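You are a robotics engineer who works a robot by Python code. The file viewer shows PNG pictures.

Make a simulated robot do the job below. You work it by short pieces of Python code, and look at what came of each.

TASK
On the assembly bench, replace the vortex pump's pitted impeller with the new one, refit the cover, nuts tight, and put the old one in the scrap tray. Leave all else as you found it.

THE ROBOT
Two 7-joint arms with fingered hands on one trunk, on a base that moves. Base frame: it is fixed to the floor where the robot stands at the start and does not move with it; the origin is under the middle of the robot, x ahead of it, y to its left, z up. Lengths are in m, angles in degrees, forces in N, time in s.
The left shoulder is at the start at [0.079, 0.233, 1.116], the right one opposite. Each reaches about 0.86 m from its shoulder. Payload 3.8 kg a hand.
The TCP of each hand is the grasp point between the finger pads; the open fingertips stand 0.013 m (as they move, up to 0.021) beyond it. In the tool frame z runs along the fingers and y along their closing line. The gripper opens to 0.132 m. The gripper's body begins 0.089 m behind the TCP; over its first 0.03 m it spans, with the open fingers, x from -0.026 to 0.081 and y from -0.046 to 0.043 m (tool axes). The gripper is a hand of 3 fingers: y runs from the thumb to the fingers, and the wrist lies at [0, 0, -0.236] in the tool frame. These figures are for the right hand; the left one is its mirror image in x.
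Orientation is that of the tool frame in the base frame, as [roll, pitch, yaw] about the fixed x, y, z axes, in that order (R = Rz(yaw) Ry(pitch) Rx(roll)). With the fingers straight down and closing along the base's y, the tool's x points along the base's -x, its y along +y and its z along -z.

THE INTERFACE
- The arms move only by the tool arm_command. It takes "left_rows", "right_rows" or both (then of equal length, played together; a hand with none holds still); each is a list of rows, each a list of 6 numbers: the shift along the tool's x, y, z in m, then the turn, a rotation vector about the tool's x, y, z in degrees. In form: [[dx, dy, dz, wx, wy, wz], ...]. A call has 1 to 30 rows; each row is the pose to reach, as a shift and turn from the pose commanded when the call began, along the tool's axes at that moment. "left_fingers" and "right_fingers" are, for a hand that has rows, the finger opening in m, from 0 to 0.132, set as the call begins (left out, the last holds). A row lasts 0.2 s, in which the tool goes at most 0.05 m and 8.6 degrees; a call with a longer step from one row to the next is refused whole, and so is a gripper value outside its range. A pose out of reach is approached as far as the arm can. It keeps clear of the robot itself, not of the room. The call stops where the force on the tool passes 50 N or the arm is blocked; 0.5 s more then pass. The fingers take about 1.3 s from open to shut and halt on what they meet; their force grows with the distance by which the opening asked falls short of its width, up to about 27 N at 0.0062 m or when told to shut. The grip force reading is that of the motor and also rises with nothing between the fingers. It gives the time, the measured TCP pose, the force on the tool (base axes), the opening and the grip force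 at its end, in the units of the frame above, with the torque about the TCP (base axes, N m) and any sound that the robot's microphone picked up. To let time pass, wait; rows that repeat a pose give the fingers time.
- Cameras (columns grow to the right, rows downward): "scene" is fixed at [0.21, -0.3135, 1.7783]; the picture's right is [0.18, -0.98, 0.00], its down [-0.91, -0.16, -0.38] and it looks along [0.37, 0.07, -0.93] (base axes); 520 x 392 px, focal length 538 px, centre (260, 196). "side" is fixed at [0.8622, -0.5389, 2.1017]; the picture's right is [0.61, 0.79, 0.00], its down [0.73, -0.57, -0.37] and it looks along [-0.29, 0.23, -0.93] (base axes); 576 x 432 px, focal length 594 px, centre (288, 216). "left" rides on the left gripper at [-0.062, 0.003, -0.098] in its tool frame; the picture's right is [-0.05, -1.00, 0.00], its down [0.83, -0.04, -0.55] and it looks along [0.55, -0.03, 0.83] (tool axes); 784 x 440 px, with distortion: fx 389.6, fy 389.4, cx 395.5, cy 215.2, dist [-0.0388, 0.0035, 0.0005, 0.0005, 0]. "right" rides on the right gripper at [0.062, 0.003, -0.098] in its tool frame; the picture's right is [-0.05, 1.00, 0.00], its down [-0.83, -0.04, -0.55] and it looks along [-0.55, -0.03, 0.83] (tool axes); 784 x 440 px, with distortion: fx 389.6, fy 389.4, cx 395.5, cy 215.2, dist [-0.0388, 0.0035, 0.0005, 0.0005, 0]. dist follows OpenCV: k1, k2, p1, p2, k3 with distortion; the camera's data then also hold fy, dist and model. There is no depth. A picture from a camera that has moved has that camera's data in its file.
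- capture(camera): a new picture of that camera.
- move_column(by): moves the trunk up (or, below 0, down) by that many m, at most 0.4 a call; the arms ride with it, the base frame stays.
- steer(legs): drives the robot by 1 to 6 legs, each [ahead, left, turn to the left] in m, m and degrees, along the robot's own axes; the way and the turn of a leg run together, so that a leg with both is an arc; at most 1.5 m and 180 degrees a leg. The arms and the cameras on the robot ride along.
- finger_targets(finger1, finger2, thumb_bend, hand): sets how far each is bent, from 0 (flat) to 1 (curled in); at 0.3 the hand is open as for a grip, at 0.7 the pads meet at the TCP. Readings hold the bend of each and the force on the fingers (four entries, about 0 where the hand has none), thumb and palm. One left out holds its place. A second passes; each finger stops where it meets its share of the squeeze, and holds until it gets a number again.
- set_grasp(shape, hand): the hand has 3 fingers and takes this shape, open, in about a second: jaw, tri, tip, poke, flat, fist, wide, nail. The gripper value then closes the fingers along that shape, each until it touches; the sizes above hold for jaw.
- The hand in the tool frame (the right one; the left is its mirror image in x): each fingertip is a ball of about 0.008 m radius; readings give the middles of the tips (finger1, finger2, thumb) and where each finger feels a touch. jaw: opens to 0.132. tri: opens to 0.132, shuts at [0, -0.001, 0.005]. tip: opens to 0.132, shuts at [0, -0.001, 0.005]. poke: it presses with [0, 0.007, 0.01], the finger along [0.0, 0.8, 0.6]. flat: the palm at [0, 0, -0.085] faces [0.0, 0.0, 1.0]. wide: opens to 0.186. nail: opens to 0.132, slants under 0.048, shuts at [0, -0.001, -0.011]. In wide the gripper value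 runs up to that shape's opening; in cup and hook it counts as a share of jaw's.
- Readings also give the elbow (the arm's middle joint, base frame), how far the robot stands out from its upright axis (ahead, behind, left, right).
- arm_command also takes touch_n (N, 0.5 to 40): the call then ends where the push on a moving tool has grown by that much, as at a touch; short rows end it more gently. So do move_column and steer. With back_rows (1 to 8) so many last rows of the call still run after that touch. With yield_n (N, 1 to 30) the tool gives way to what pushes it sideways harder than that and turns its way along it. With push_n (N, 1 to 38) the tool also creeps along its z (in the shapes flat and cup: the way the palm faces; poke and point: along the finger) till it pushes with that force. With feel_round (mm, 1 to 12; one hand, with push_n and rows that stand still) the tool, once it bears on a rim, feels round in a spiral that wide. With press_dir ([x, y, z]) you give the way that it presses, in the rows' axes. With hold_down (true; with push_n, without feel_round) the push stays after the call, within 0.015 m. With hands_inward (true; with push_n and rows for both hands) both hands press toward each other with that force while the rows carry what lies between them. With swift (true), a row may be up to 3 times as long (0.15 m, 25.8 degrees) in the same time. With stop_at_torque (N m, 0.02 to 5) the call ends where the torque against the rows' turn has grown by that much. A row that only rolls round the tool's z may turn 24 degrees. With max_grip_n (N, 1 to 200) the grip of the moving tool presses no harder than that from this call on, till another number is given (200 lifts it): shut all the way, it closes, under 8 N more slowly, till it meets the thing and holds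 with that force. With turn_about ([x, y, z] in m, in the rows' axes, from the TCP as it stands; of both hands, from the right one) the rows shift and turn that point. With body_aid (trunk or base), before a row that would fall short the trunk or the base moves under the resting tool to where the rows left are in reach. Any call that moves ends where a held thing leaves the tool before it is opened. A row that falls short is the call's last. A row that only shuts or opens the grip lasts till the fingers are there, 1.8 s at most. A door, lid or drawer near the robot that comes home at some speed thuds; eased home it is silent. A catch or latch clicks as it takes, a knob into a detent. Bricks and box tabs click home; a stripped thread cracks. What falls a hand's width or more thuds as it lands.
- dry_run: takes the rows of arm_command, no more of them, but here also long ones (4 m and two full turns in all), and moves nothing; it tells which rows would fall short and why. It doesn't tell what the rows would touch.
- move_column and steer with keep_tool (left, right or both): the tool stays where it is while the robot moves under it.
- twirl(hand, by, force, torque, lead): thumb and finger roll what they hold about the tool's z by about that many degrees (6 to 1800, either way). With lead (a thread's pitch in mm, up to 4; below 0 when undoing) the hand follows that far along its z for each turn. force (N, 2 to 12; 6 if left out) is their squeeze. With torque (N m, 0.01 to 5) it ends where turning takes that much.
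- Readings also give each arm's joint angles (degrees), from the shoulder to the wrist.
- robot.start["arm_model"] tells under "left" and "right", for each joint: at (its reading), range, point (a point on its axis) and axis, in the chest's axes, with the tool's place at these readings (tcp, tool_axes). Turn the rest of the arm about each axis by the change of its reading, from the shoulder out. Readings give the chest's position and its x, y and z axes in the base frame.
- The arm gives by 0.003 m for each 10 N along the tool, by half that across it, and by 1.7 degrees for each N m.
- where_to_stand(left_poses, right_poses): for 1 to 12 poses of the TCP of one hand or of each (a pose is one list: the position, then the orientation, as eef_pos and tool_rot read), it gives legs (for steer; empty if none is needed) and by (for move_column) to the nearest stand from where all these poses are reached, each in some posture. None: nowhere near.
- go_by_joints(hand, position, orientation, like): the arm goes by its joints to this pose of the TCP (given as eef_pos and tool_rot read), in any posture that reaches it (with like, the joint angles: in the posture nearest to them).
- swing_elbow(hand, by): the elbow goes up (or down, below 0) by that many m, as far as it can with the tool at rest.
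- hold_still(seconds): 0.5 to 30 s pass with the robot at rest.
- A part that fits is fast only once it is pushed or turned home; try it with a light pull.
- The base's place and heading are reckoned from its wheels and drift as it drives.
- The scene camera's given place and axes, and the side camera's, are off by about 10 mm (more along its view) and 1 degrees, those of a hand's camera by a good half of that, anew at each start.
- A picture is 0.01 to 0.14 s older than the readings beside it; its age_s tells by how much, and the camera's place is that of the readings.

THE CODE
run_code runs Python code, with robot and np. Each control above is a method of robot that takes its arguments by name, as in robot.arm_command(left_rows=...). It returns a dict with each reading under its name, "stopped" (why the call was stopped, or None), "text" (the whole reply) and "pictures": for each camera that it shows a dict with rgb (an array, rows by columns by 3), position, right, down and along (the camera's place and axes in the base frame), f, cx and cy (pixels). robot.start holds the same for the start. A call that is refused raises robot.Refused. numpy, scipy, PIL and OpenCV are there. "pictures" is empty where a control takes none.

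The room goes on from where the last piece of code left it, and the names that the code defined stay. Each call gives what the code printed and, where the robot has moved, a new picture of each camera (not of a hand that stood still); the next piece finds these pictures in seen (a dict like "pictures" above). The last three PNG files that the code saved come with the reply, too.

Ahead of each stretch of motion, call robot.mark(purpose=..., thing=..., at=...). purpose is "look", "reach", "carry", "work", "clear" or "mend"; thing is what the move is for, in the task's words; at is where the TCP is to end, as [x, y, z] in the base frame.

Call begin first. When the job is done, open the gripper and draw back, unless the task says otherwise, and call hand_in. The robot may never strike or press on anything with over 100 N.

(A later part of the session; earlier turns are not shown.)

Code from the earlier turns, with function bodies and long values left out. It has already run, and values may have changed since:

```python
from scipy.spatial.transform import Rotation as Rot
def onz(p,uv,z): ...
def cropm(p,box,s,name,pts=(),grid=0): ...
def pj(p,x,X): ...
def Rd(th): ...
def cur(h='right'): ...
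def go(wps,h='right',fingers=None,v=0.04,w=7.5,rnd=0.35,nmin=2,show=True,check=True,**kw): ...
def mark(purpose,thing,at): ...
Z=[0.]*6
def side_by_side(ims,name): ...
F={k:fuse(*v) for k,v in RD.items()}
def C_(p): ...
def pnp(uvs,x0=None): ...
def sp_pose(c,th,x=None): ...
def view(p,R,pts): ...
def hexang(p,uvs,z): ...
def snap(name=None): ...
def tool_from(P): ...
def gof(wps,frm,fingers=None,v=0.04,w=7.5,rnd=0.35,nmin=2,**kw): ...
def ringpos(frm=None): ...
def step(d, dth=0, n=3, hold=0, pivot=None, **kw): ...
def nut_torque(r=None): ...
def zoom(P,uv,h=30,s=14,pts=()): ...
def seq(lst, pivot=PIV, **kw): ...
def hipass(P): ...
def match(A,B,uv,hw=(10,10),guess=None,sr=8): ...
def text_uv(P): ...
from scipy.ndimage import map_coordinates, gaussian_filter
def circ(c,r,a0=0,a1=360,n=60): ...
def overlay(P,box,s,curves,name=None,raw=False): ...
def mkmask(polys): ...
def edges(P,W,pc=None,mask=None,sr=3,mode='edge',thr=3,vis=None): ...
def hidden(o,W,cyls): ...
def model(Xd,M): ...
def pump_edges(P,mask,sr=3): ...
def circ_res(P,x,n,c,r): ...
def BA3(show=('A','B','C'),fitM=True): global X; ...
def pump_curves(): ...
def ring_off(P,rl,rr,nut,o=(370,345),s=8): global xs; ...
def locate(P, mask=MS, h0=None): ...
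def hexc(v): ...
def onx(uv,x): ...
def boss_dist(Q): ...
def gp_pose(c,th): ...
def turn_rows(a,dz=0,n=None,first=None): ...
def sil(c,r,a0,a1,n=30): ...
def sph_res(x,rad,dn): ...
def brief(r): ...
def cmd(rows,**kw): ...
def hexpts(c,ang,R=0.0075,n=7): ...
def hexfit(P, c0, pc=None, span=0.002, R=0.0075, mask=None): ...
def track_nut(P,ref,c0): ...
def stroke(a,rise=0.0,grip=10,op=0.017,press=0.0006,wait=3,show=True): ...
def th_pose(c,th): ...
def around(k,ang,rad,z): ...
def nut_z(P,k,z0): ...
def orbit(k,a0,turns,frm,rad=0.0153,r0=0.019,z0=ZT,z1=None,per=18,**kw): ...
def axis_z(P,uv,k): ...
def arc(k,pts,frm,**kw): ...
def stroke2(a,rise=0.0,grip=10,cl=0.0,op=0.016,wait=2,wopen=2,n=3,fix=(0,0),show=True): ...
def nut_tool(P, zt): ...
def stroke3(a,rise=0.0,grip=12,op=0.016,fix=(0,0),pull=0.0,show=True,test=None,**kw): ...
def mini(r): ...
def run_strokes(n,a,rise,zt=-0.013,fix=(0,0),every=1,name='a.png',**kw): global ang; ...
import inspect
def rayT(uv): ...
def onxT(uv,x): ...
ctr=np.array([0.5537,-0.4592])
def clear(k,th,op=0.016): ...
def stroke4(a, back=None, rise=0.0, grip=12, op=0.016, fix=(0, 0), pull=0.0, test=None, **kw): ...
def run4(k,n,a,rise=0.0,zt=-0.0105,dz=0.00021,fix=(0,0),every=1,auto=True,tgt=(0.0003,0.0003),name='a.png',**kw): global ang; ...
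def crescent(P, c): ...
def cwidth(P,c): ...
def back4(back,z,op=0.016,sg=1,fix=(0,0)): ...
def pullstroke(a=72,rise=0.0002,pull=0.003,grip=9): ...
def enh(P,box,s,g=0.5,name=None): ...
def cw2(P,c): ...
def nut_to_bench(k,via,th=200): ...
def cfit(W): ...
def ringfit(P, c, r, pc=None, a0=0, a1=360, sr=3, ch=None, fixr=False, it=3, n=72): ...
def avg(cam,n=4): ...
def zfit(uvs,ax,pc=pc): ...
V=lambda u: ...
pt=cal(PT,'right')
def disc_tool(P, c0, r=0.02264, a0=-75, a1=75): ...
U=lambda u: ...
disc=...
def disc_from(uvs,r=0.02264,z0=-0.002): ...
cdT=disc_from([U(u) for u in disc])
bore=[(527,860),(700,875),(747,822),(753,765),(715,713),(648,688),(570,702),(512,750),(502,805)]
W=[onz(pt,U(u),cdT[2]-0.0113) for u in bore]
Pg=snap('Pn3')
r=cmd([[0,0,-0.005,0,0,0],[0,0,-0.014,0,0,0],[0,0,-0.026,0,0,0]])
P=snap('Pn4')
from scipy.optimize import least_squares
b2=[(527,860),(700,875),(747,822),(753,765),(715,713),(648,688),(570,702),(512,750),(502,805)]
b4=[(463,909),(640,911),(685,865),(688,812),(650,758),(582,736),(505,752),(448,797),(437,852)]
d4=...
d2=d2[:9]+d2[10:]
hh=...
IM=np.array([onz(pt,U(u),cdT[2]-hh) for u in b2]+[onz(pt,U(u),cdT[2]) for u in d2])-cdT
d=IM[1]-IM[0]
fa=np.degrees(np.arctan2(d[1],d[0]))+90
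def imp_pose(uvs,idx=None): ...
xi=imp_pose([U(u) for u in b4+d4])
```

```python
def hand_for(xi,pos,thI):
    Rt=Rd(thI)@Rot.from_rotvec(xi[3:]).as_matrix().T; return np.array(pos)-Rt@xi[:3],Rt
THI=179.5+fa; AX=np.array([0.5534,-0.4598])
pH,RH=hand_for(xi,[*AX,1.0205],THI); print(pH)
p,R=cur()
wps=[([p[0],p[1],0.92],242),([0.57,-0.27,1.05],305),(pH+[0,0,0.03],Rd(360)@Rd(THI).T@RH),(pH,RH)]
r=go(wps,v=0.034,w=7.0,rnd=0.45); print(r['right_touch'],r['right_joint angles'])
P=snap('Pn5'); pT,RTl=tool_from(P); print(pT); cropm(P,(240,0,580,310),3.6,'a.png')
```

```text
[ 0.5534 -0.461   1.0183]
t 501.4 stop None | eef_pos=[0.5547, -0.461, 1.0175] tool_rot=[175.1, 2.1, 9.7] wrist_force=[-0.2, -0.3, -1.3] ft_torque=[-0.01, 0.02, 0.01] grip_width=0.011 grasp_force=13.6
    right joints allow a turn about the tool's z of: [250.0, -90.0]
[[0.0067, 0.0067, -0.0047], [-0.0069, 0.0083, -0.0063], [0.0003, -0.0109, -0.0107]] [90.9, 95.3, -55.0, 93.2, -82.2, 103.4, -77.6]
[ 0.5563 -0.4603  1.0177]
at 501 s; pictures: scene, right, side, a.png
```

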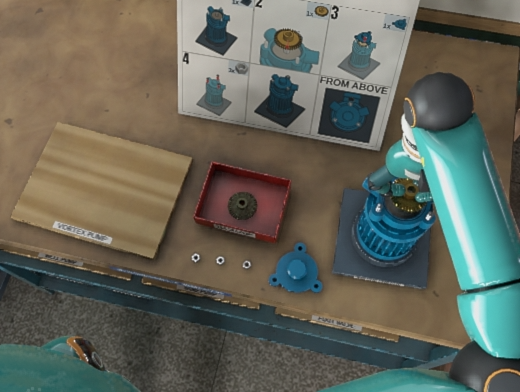

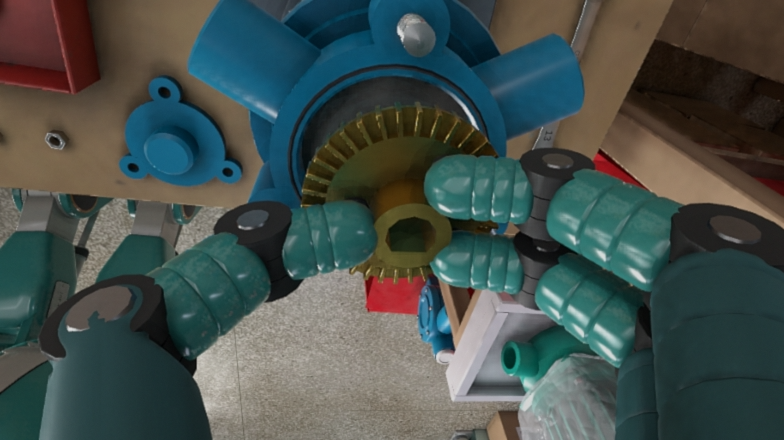

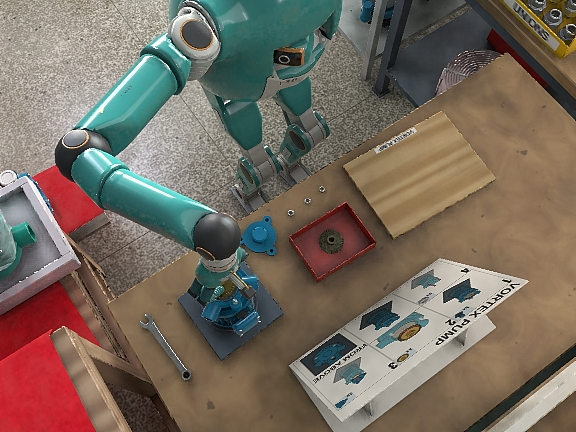

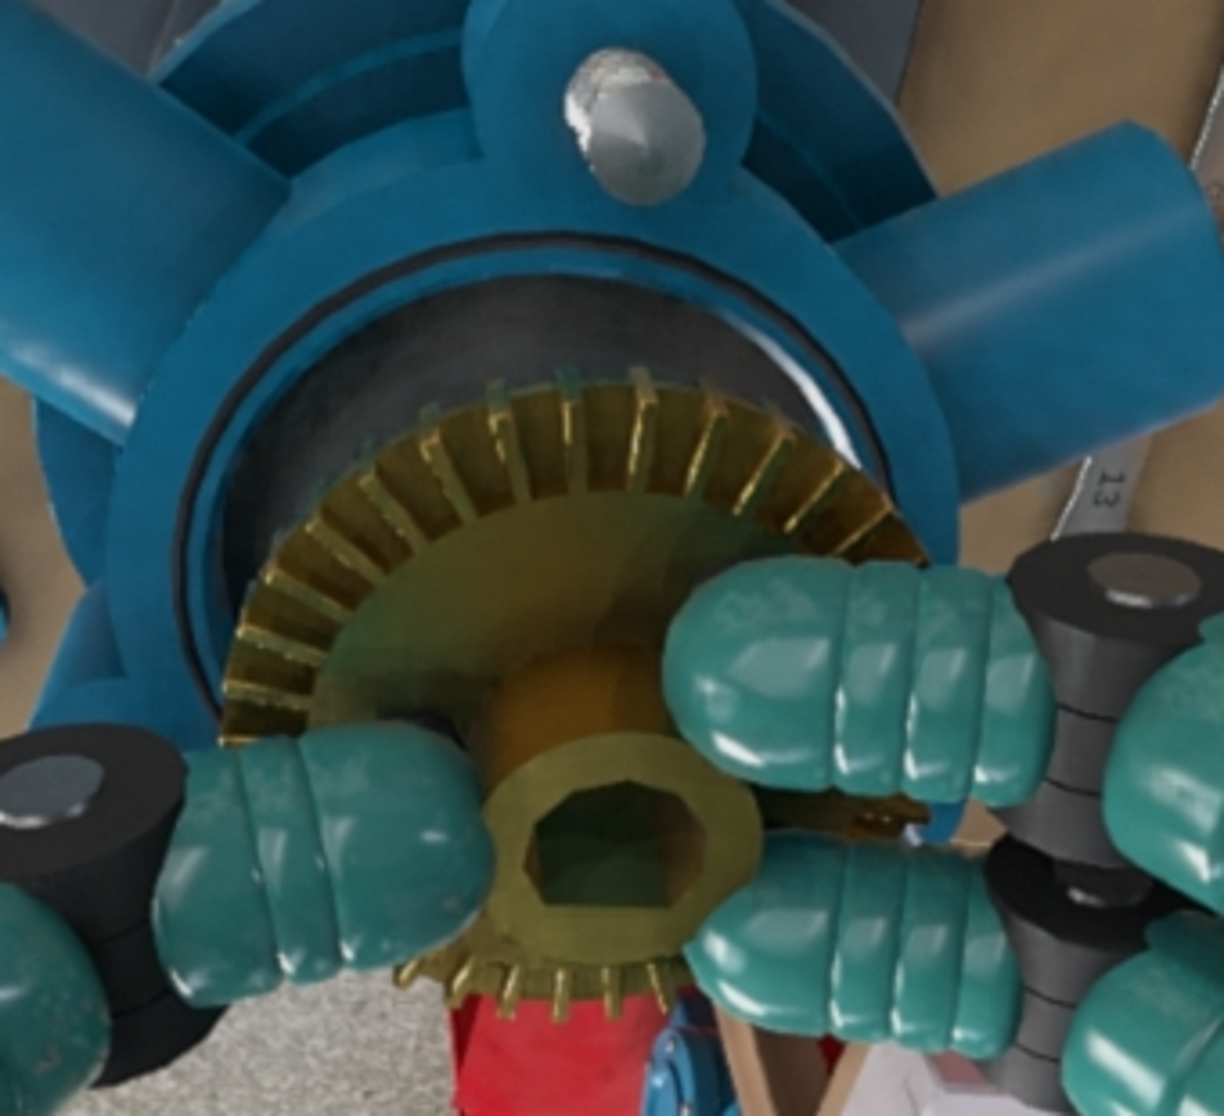

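```python
def darkring(P,c,r,a0,a1,pc=None,sr=0.0018,n=70,skip=None):
    pc=pc or C_(P); g=gaussian_filter(P['rgb'][...,2].astype(float),0.6); c=np.array(c,float)
    for k in range(3):
        W=[]
        for a in np.radians(np.linspace(a0,a1,n)):
            s=r+np.linspace(-1,1,61)*sr/(1+k*0.6); w=c+np.c_[s*np.cos(a),s*np.sin(a),0*s]; q=pj(pc,np.zeros(6),w)
            v=map_coordinates(g,[q[:,1]-.5,q[:,0]-.5],order=3,mode='nearest'); W.append(w[np.argmin(v)])
        W=np.array(W); ok=np.ones(len(W),bool)
        for j in range(4):
            c2,r2=cfit(W[ok]); e=np.abs(np.linalg.norm((W-c2)[:,:2],axis=1)-r2); ok=e<max(2.5*np.median(e[ok]),0.00012)
        c,r=c2,r2
    return c,r,int(ok.sum())
co,ro,n=darkring(F['Pi1'],[0.5533,-0.4599,0.993],0.0339,0,355); print('ref',co,ro,n)
U5=lambda u:np.array([240,0])+np.array(u)/3.6; pc=C_(P)
c0,r0=cfit([onz(pc,U5(u),0.993) for u in[(215,710),(180,580),(215,430),(330,305),(450,250),(560,237),(690,262),(800,335),(880,465)]]); print(c0,r0)
c1,r1_,n=darkring(P,c0,r0,-65,115); o=pc['position']; c1s=o+(c1-o)*ro/r1_; print(c1,r1_,n,'scaled',c1s)
print('stud A',onz(pc,U5((643,143)),1.0085+c1s[2]-0.993)-c1s, 'ref', onz(C_(F['Pi1']),np.array([260,10])+np.array((362,1072))/4,1.0085)-co)
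b5=[(544,906),(670,907),(702,872),(705,834),(678,797),(628,781),(573,793),(533,826),(525,865)]
d5=[(582,492),(640,491),(695,498),(744,513),(525,502),(470,521),(422,548),(382,582),(347,620),(560,1020),(615,1018),(668,1008),(507,1018),(453,1007),(400,986)]
xi=imp_pose([U5(u) for u in b5+d5],list(range(24)))
cropm(P,(330,90,480,290),6,'a.png',[U5(u) for u in b5+d5])
RI=RTl@Rot.from_rotvec(xi[3:]).as_matrix(); pI=pT+RTl@xi[:3]; print('impeller',pI,'axis',RI[:,2],'flat',np.degrees(np.arctan2(*(RI@[np.cos(np.radians(fa)),np.sin(np.radians(fa)),0])[1::-1])))
print('offset to go',c1s-(pI+RI[:,2]*0.008))
```

```text
ref [ 0.5534 -0.4599  0.993 ] 0.03369109964315337 70
[ 0.5551 -0.4577  0.993 ] 0.03351314991435774
[ 0.555 -0.458  0.993] 0.03360839474299082 67 scaled [ 0.5548 -0.4581  0.9927]
stud A [ 0.0443 -0.0001  0.0155] ref [ 0.044  -0.0001  0.0155]
pos [ 0.18 -1.29 -2.16] rot [4.47 2.41 0.36] rms 0.36
impeller [ 0.5563 -0.4589  1.0198] axis [ 0.0078 -0.0068 -0.9999] flat -179.82766538736166
offset to go [-0.0015  0.0008 -0.019 ]
at 501 s; pictures: a.png
```

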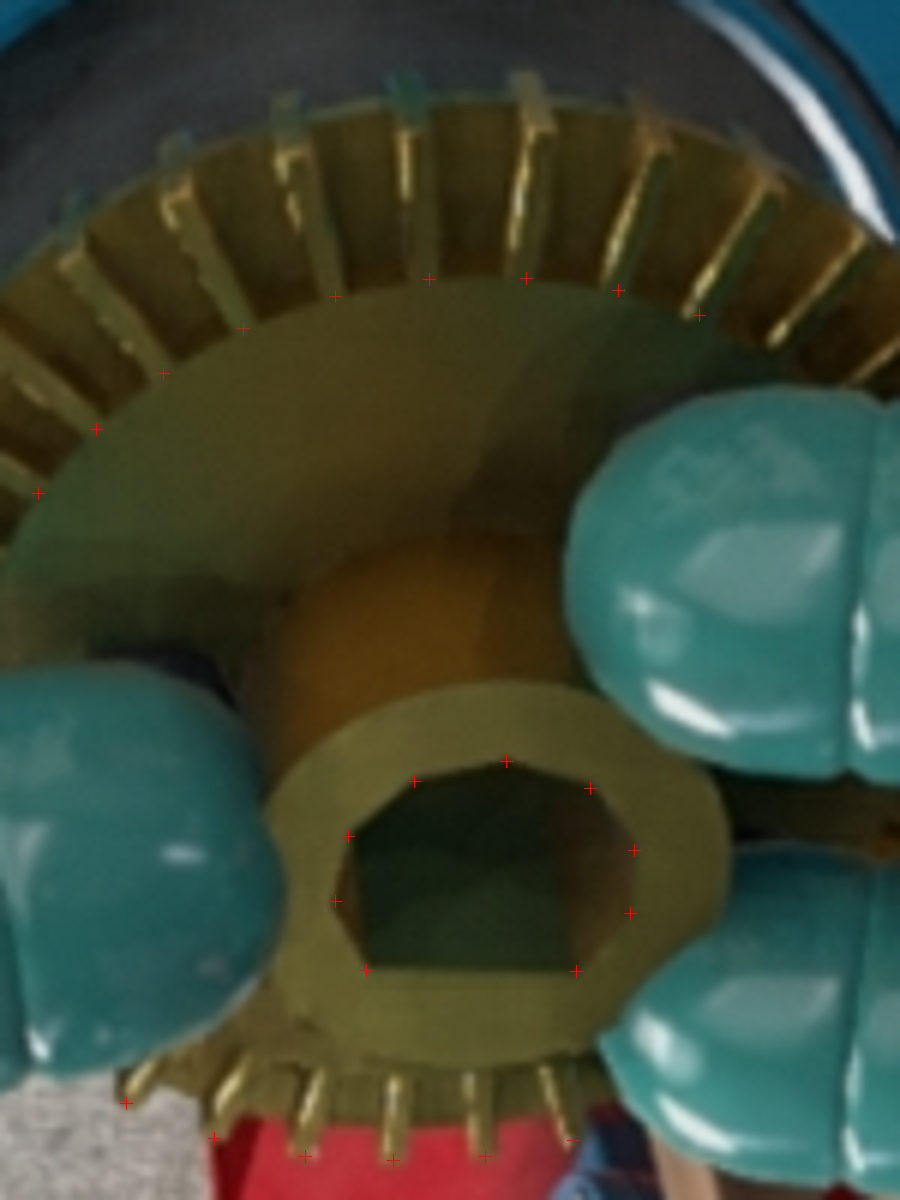

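```python
mark('work','new impeller',[*AX,0.99])
r=step([-0.0015,0.0008,-0.0065],n=3)
def casing_off(P,cguess,a0=-60,a1=110):
    pT,RTl=tool_from(P); pc=C_(P); c1,r1_,n=darkring(P,cguess,0.0337,a0,a1,sr=0.0022); o=pc['position']; c1s=o+(c1-o)*ro/r1_
    RI=RTl@Rot.from_rotvec(xi[3:]).as_matrix(); pI=pT+RTl@xi[:3]; print(np.round(c1,4),round(r1_,5),n,'scaled',np.round(c1s,4),'offset',np.round((c1-pI)*1000,1),np.round((c1s-pI)*1000,1),'axis',np.round(RI[:,2],3)); return c1,c1s,pI
P=snap('Pn6'); c1,c1s,pI=casing_off(P,[0.555,-0.458,0.993],-55,100)
cropm(P,(240,0,580,310),3.6,'a.png',list(pj(C_(P),np.zeros(6),circ(c1,0.0337,n=36)))+[U5(u) for u in b5+d5])
```

```text
t 502.2 stop None | eef_pos=[0.5534, -0.4597, 1.0115] tool_rot=[175.2, 2.1, 9.6] wrist_force=[-0.1, 0.9, -1.9] ft_torque=[0.01, -0.02, 0.03] grip_width=0.0109 grasp_force=14.4
    right joints allow a turn about the tool's z of: [250.0, -90.0]
[ 0.5552 -0.4586  0.993 ] 0.03372 65 scaled [ 0.5552 -0.4586  0.9931] offset [  0.4  -0.4 -20.7] [  0.5  -0.4 -20.6] axis [ 0.007 -0.007 -1.   ]
at 502 s; pictures: scene, right, side, a.png
```

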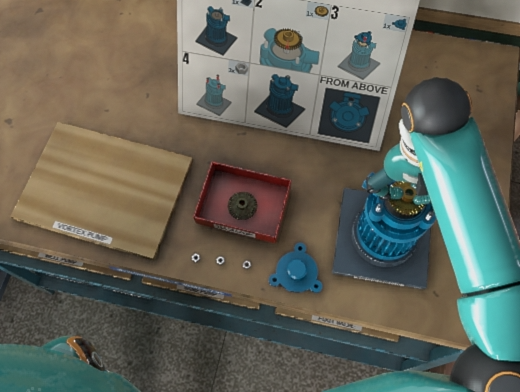

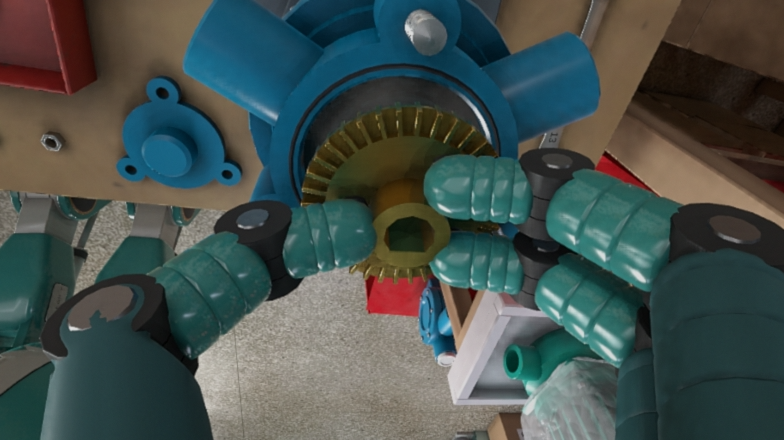

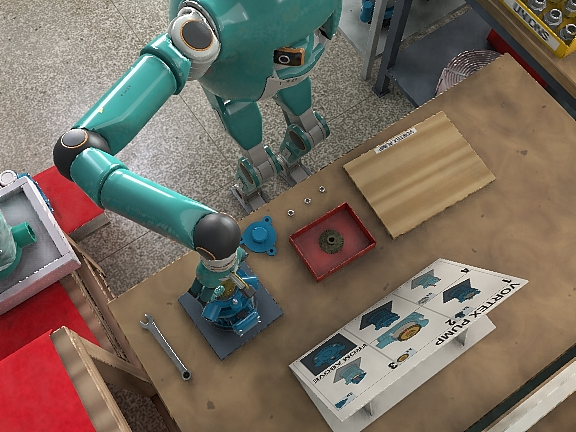

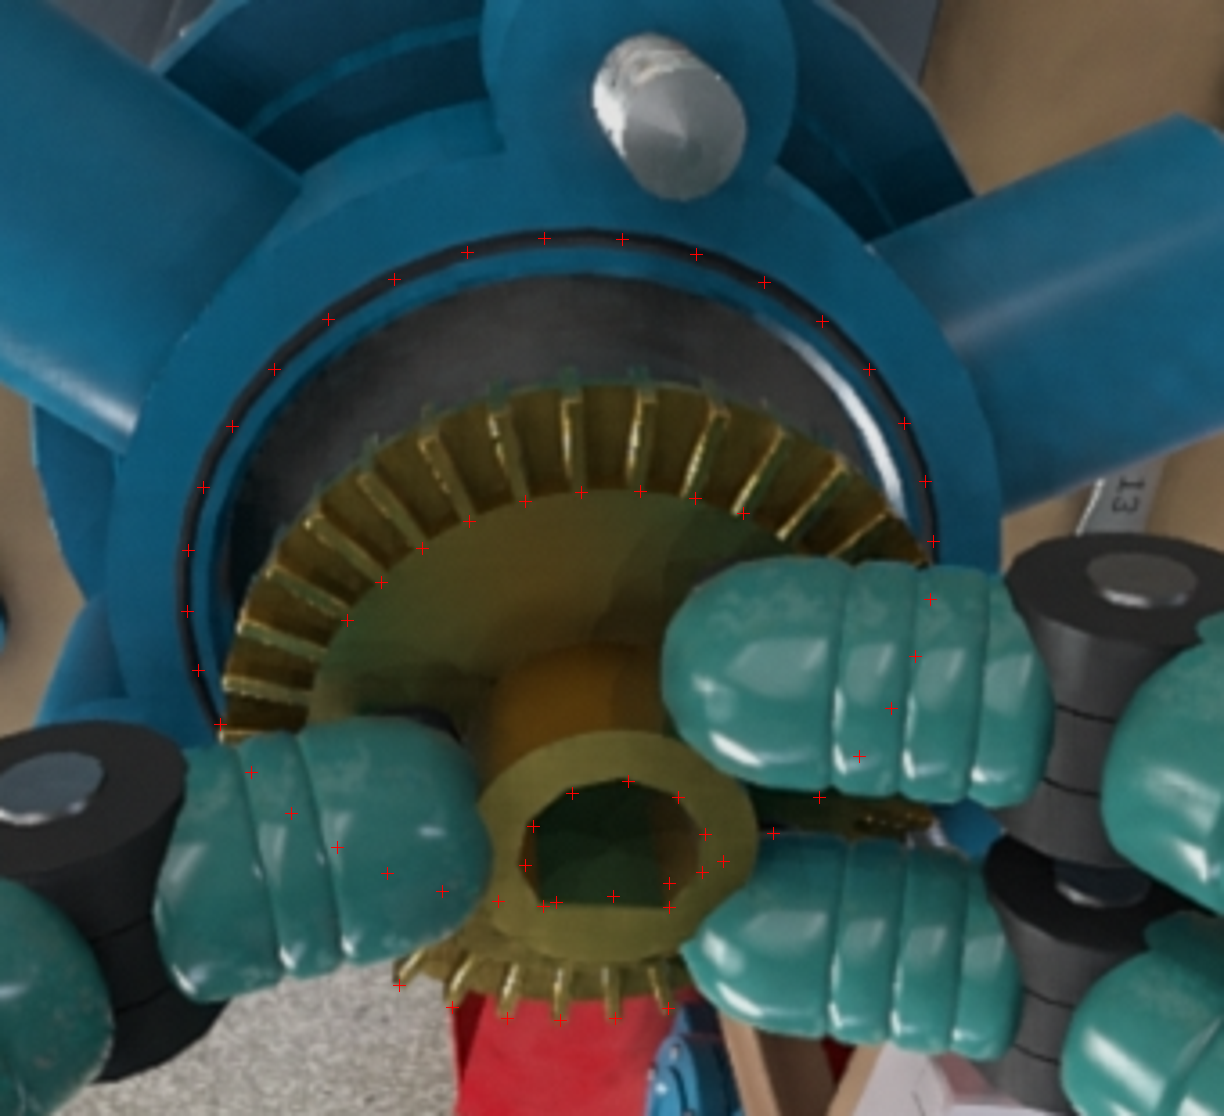

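```python
r=seq([([0.0002,-0.0002,-0.003],0)]+[([0.0002,-0.0002,-z],0) for z in(0.007,0.011,0.015,0.018,0.021,0.024)],pivot=[0,0,0],touch_n=5); print(r['right_touch'],r['right_finger forces'])
P=snap('Pn7'); c1,c1s,pI=casing_off(P,[0.555,-0.458,0.993],-55,80)
cropm(P,(240,0,580,310),3.6,'a.png',[U5(u) for u in b5+d5])
```

```text
t 504.5 stop stopped in row 7 (right hand): the force on the tool changed by as much as was asked; the commanded pose now lies on the row's line, as far along as the tool got | eef_pos=[0.5554, -0.4589, 0.9888] tool_rot=[175.3, 2.1, 9.6] wrist_force=[0.4, -0.1, 0.3] ft_torque=[0.07, 0.0, -0.04] grip_width=0.0111 grasp_force=14.2
    right joints allow a turn about the tool's z of: [250.0, -90.0] / stopped in row 7 (right hand): the force on the tool changed by as much as was asked; the commanded pose now lies on the row's line, as far along as the tool got
[[0.0066, 0.0068, -0.0036], [-0.0063, 0.0085, -0.0058], [0.0003, -0.0117, -0.0077]] [9.2, 7.8, 0.0, 0.1, 15.3, 0.0]
[ 0.5463 -0.4607  0.993 ] 0.03893 70 scaled [ 0.5559 -0.4579  1.005 ] offset [-10.   -2.8   1.2] [-0.4 -0.  13.1] axis [ 0.007 -0.004 -1.   ]
at 504 s; pictures: scene, right, side, a.png
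```

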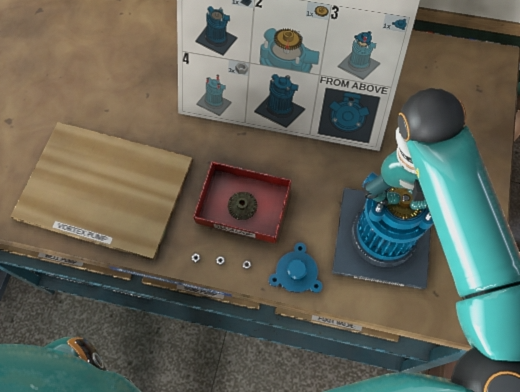

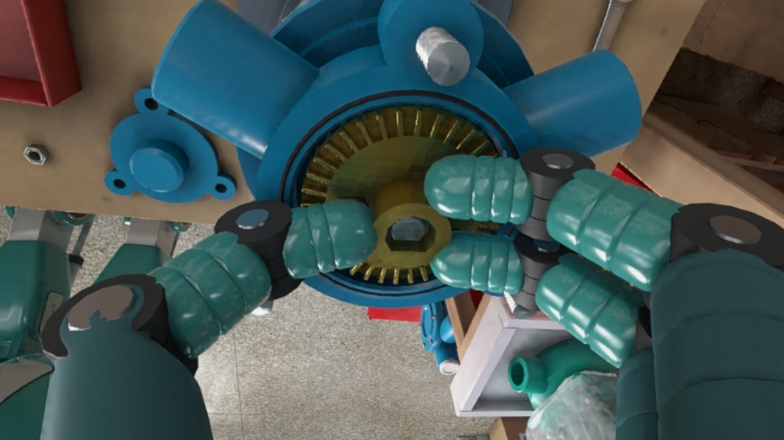

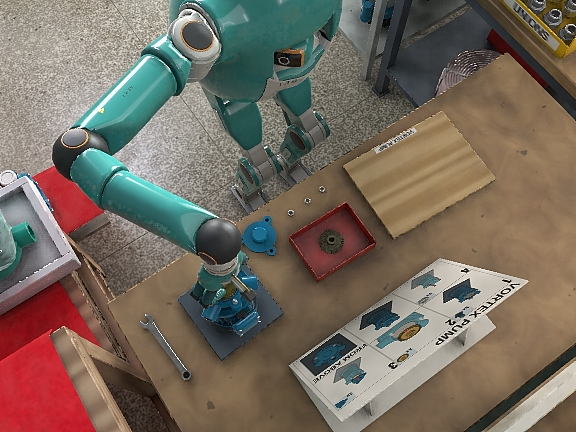

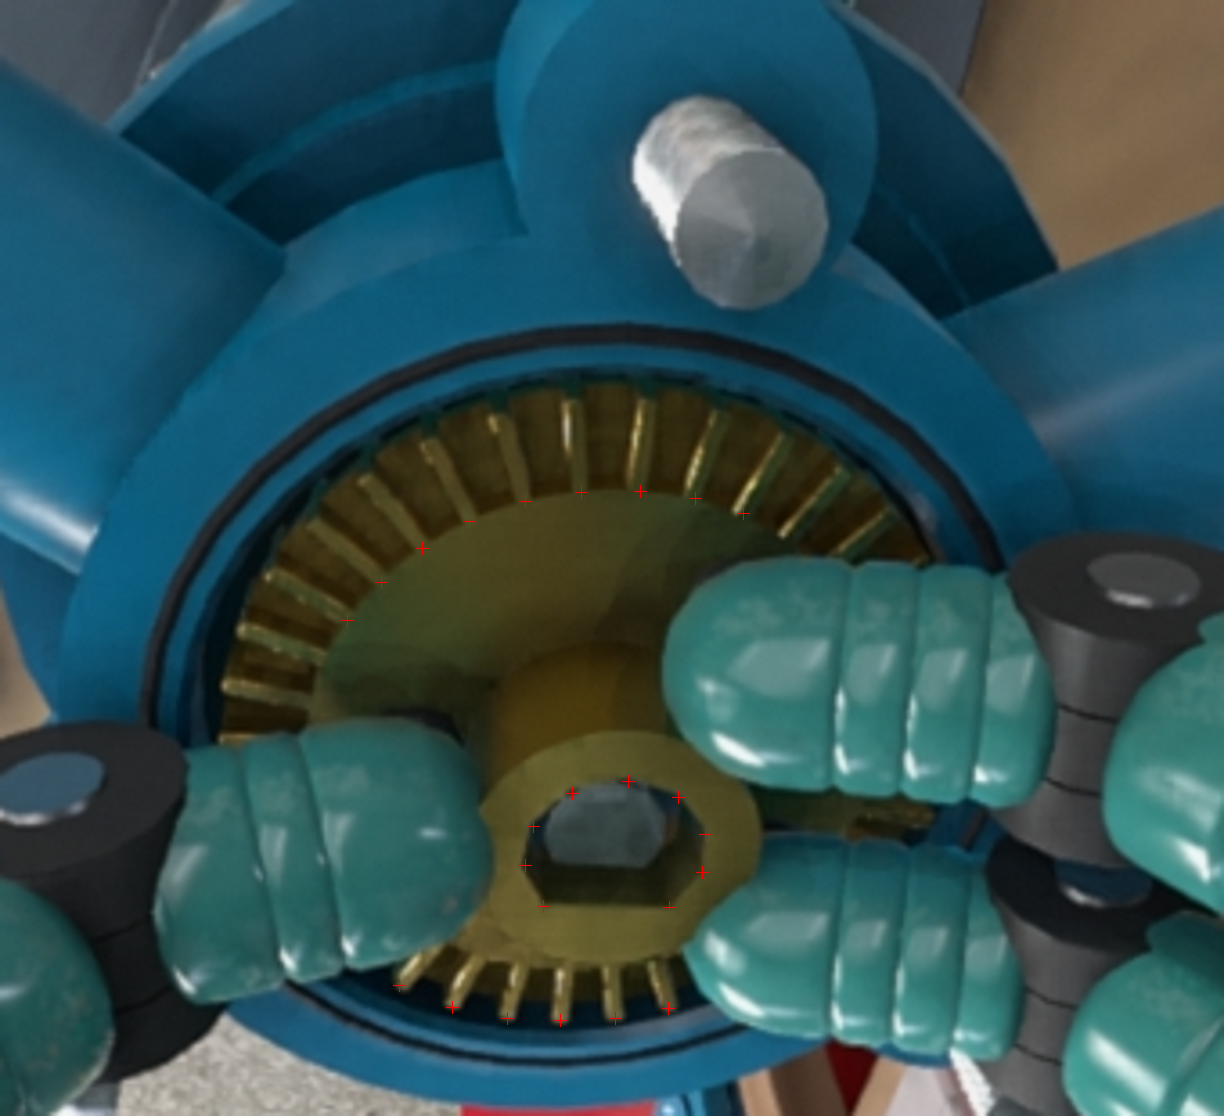

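```python
p,R=cur(); dn=[float(a) for a in R.T@[0,0,-1]]
r=cmd([Z]*5,push_n=10,press_dir=dn); print(r['text'].split('\n')[-3:], r.get('right_mean force'),r['right_touch'])
P=snap('Pn8')
side_by_side([cropm(F['Pn7'],(300,80,520,300),3.4,None),cropm(P,(300,80,520,300),3.4,None)],'a.png')
```

```text
505.6 None [0.5545, -0.4589, 0.9898] 9.7 F [-0.6, -1.6, 8.5] Tz -0.01 w 0.0113 14.0 [[11.7, -10.7], [13.6, -10.9], [-15.8, -12.3]] [10.7, 9.4, 21.1]
['stands out: [0.558, 0.28, 0.616, 0.599]', 'chest position: [0.1125, 0.0012, 1.1171]', 'chest axes: [[0.9287, 0.0018, -0.3708], [-0.0021, 1.0, -0.0003], [0.3708, 0.001, 0.9287]]'] [0.21, -0.63, 6.21] [[0.0067, 0.0079, -0.0039], [-0.0069, 0.0079, -0.0053], [0.0002, -0.0133, -0.0063]]
at 506 s; pictures: scene, side, a.png
```

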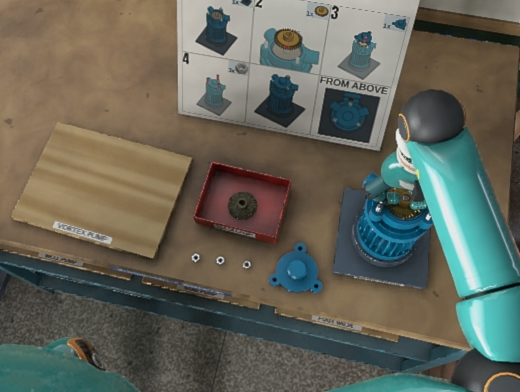

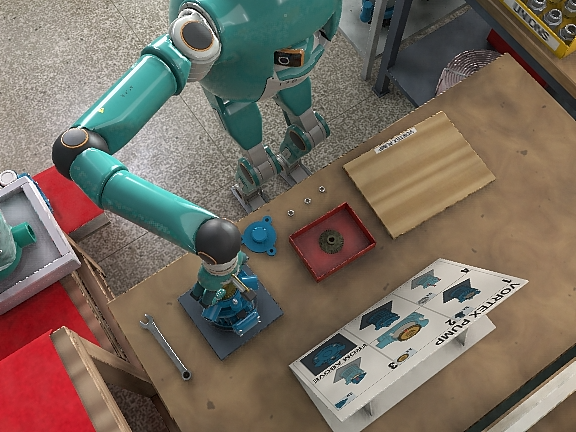

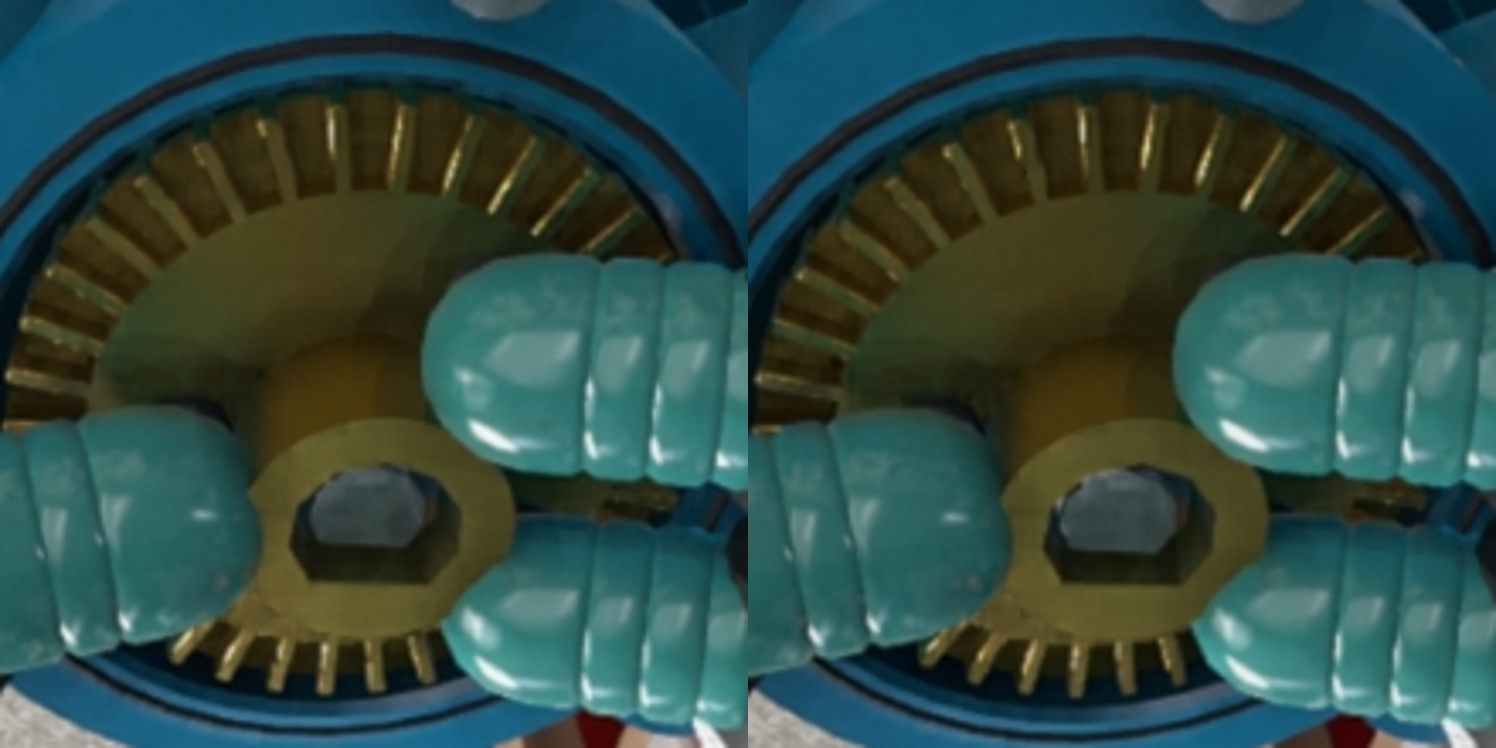

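```python
mark('clear','new impeller',[*AX,1.03])
up=lambda z:[float(a) for a in cur()[1].T@[0,0,z]]+[0,0,0]
r=cmd([up(0.002),up(0.003),up(0.003),up(0.003)],right_fingers=0.028)
p,R=cur()
r=go([([p[0],p[1],1.035],369)],v=0.02)
P=snap('Pn9'); pT,RTl=tool_from(P); pc=C_(P); enh(P,(270,10,540,260),4.5,0.7,'a.png')
```

```text
506.9 None [0.5548, -0.4611, 0.9892] 9.6 F [0.1, -1.4, 3.4] Tz 0.01 w 0.0281 0.1 [[21.9, -9.6], [22.8, -10.8], [-24.8, -13.0]] [0.0, 0.0, 4.0]
t 508.2 stop None | eef_pos=[0.554, -0.4598, 1.0337] tool_rot=[179.9, -0.1, 9.2] wrist_force=[0.4, -0.2, 0.0] ft_torque=[-0.02, -0.02, -0.01] grip_width=0.0279 grasp_force=0.1
    right joints allow a turn about the tool's z of: [250.0, -90.0]
at 508 s; pictures: scene, right, side, a.png
```

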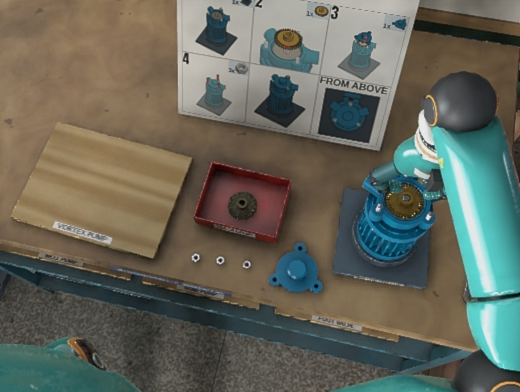

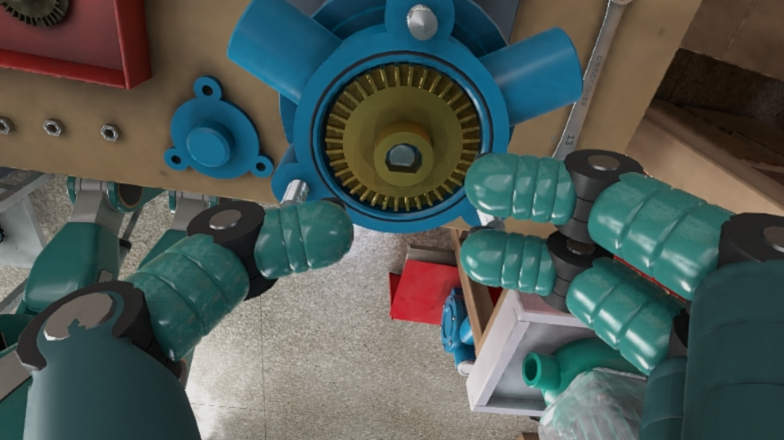

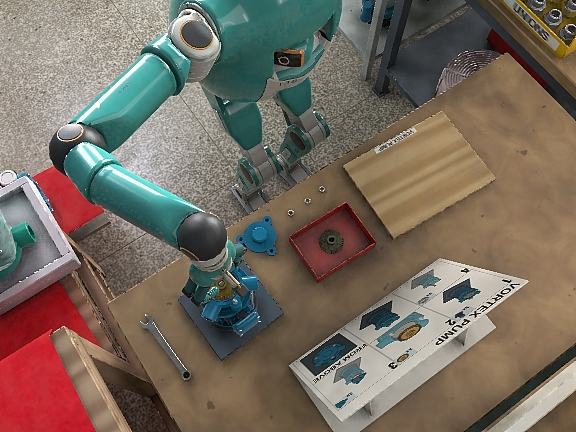

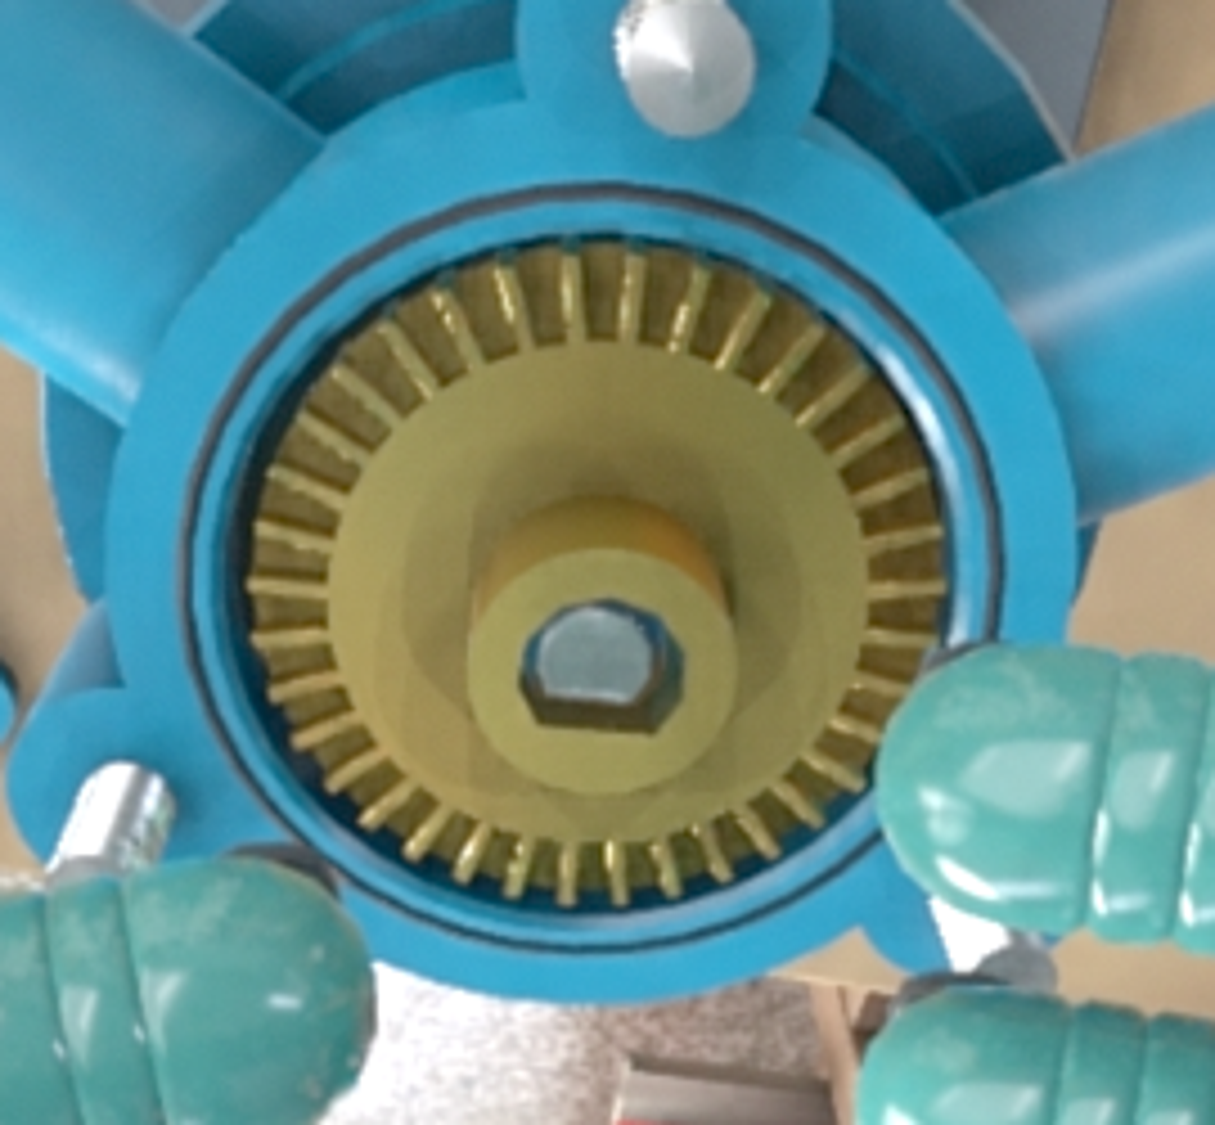

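```python
U=lambda u:np.array([270,10])+np.array(u)/4.5
c0,r0=cfit([onz(pc,U(u),0.993) for u in[(187,560),(240,375),(400,235),(600,190),(800,245),(950,400),(993,580),(780,895),(590,947),(400,900),(240,760)]])
c1,r1_,n=darkring(P,c0,r0,-80,120); print(c0,r0,c1,r1_,n)
disc=[(328,590),(360,465),(480,362),(600,338),(735,372),(845,480),(868,590),(820,745),(700,828),(590,845),(470,815),(365,725)]
hub=[(468,668),(505,585),(600,547),(700,585),(738,668),(700,755),(602,793),(505,755)]
print('disc',zfit([U(u) for u in disc],c0,pc)); print('hub',zfit([U(u) for u in hub],c0,pc))
cd,rd,n=ringfit(P,np.r_[c0[:2],0.9922],0.0226,sr=4); print(cd-c1,rd,n)
cd,rd,n=ringfit(F['Pi1'],np.r_[co[:2],0.9922],0.0226,sr=4); print('old',cd-co,rd,n)
# shaft top against the hub top
for nm,Pp,uvS,ax_ in(('new',P,U((594,655)),c0),('old',F['Pi1'],np.array([378,150])+np.array((510,492))/18,co)):
    q=C_(Pp); zs=np.arange(0.995,1.008,0.0001); e=[np.linalg.norm((onz(q,uvS,z)-ax_)[:2]) for z in zs]; print(nm,'shaft top centroid z',zs[np.argmin(e)])
```

```text
[ 0.5561 -0.4584  0.993 ] 0.03333262732212535 [ 0.5558 -0.4588  0.993 ] 0.03359125600916403 68
disc ((array([ 0.5562, -0.4592,  0.9931]), np.float64(0.022609758705375037)), np.float64(0.0008540552677977893))
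hub ((array([ 0.5562, -0.4592,  1.005 ]), np.float64(0.010444223220218396)), np.float64(0.0008528462477678711))
[-0.0001 -0.0005 -0.0008] 0.022593936898683657 45
old [-0.0002  0.     -0.0008] 0.022640879042444224 45
new shaft top centroid z 1.0011999999999994
old shaft top centroid z 1.002299999999999
at 508 s; pictures: none, as the robot has not moved
```

```python
Pk=F['Pc7']; pk=C_(Pk); cb0,rb0=cfit([onz(pk,u,0.826) for u in[(345,252),(407,205),(469,250),(407,300)]]); cb0,rb0,n=ringfit(Pk,cb0,rb0); cb0=pk['position']+(cb0-pk['position'])*0.01501/rb0; print(cb0,rb0)
mark('reach','cover',[*cb0[:2],0.805]); p,R=cur()
r=go([([p[0]-0.01,p[1]+0.02,1.05],355),([0.47,-0.32,1.02],280),([*cb0[:2],0.87],214),([*cb0[:2],0.828],210)],v=0.045,w=8,fingers=0.047)
P=snap('Pd1'); pT,RTl=tool_from(P); pc=C_(P); print(pT)
def boss_tool(P,c0):
    c,r_,n=ringfit(P,c0,0.015,pc=pt,sr=9); c,r_,n=ringfit(P,c,r_,pc=pt,sr=2); o=pt['position']; return o+(c-o)*0.01501/r_,c,r_,n
bt=boss_tool(P,RTl.T@(cb0-pT)); print(bt)
cropm(P,(260,0,560,300),3.6,'a.png',list(pj(pt,np.zeros(6),circ(bt[0],0.015,n=24))))
```

```text
[ 0.4616 -0.3104  0.8262] 0.01505014488173474
t 513.1 stop None | eef_pos=[0.4627, -0.3092, 0.8295] tool_rot=[179.9, -0.1, -150.2] wrist_force=[-0.5, -0.6, 0.2] ft_torque=[0.0, -0.02, -0.01] grip_width=0.0493 grasp_force=0.1
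    right joints allow a turn about the tool's z of: [50.0, -290.0]
[ 0.4626 -0.3103  0.8287]
(array([ 0.009 , -0.0015, -0.0112]), array([ 0.0006, -0.0016,  0.0025]), np.float64(0.017477645392405292), 61)
at 513 s; pictures: scene, right, side, a.png
```

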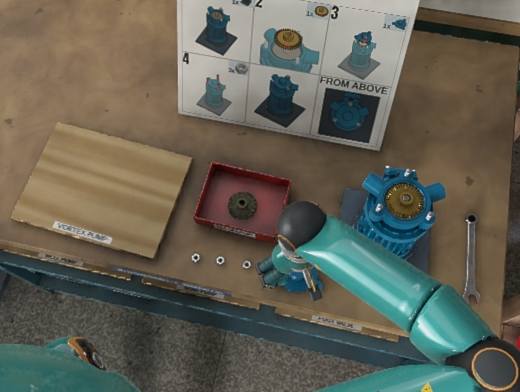

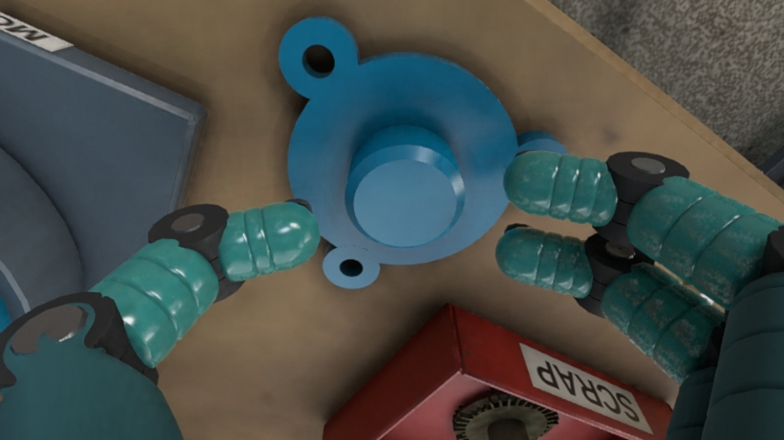

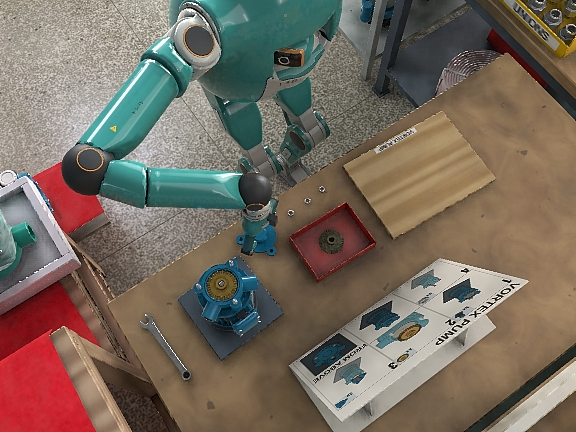

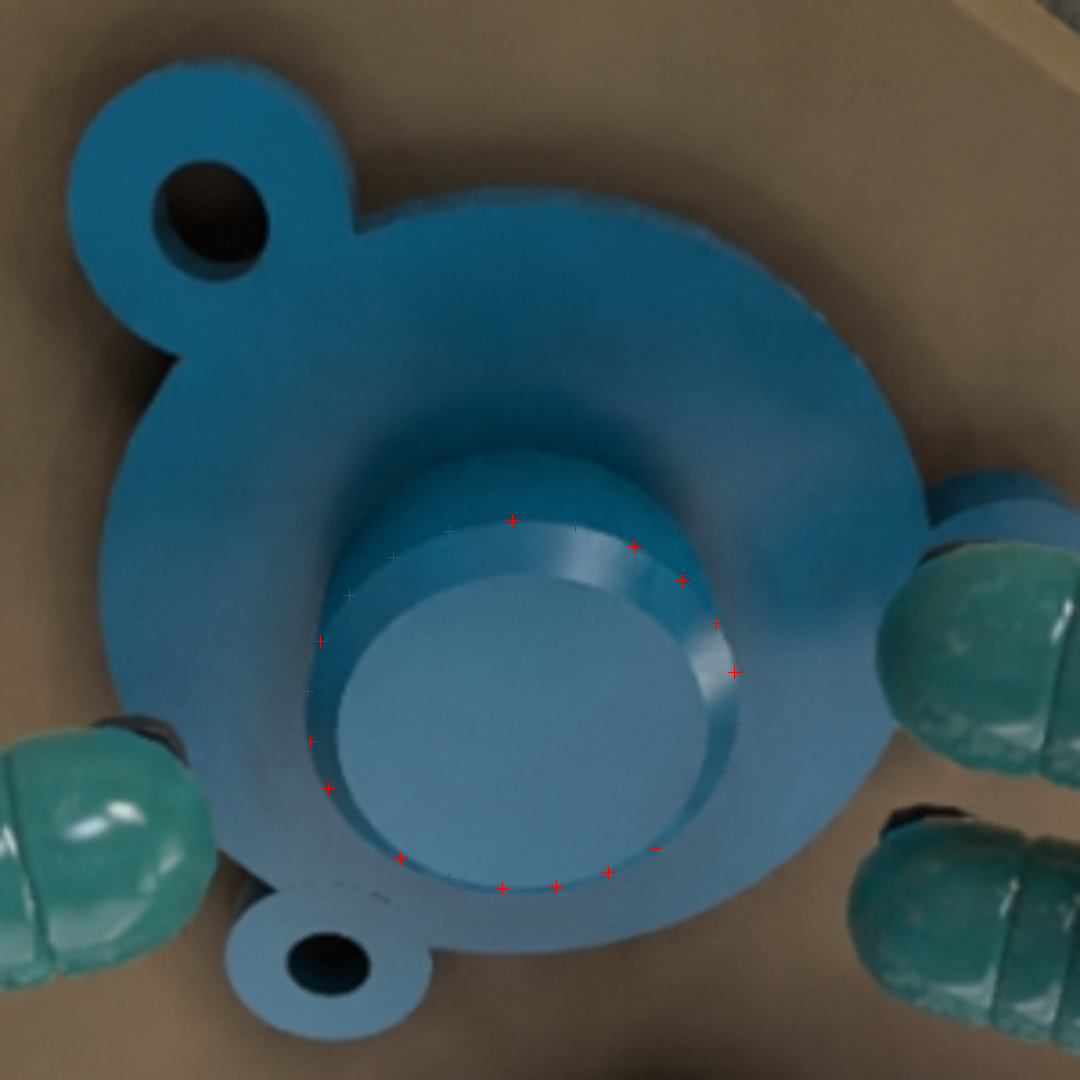

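```python
U=lambda u:np.array([260,0])+np.array(u)/3.6
c,r_=cfit([onz(pt,U(u),0.0025) for u in[(337,735),(522,575),(708,730),(525,883)]]); c,r_,n=ringfit(P,c,r_,pc=pt,sr=2); o=pt['position']; bT=o+(c-o)*0.01501/r_; print(bT,r_,n)
hs=[onz(pt,U(u),bT[2]+0.018) for u in[(211,221),(329,964)]]; print(np.round(np.array(hs)*1000,1),np.linalg.norm(hs[0]-hs[1]))
assert np.abs(bT[:2]).max()<0.003
dx,dy,dz=bT[0],bT[1]-0.0005,bT[2]+0.018+0.0035-0.0009
r=cmd([[dx*.7,dy*.7,0.011,0,0,0],[dx,dy,dz-0.003,0,0,0],[dx,dy,dz,0,0,0]])
r=cmd([Z],right_fingers=0.0,max_grip_n=20); print(r['right_touch'])
mark('carry','cover',[*AX,0.997])
r=cmd([[0,0,-0.005,0,0,0],[0,0,-0.016,0,0,0],[0,0,-0.03,0,0,0]]); print(r['right_touch'])
P=snap('Pd2'); side_by_side([cropm(F['Pc3'],(240,0,600,340),2,None),cropm(P,(240,0,600,340),2,None)],'a.png')
```

```text
[-0.0008 -0.0016  0.0013] 0.015189664140423824 58
[[ 36.9 -23.1  19.3]
 [-39.7 -22.4  19.3]] 0.07663228677796584
514.1 None [0.4634, -0.3118, 0.8061] -150.1 F [-0.2, 0.7, 0.0] Tz -0.01 w 0.0493 0.1 [[32.4, -10.2], [31.8, -9.5], [-32.3, -12.1]] [0.0, 0.1, 0.0]
515.4 None [0.4637, -0.3111, 0.8054] -150.1 F [-0.3, 0.1, 0.1] Tz -0.02 w 0.0292 13.1 [[20.7, -11.2], [22.2, -11.1], [-23.8, -12.9]] [3.9, 5.1, 8.3]
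[[0.0073, 0.016, -0.0089], [-0.0078, 0.0171, -0.0073], [-0.0013, -0.0169, -0.0132]]
516.5 None [0.4634, -0.3126, 0.8349] -150.0 F [0.3, -0.3, -3.5] Tz 0.02 w 0.0266 20.0 [[20.0, -11.6], [21.6, -10.2], [-22.9, -12.7]] [7.8, 9.4, 16.2]
[[0.0074, 0.0156, -0.0067], [-0.008, 0.0176, -0.007], [-0.0002, -0.0174, -0.012]]
at 516 s; pictures: scene, right, side, a.png
```

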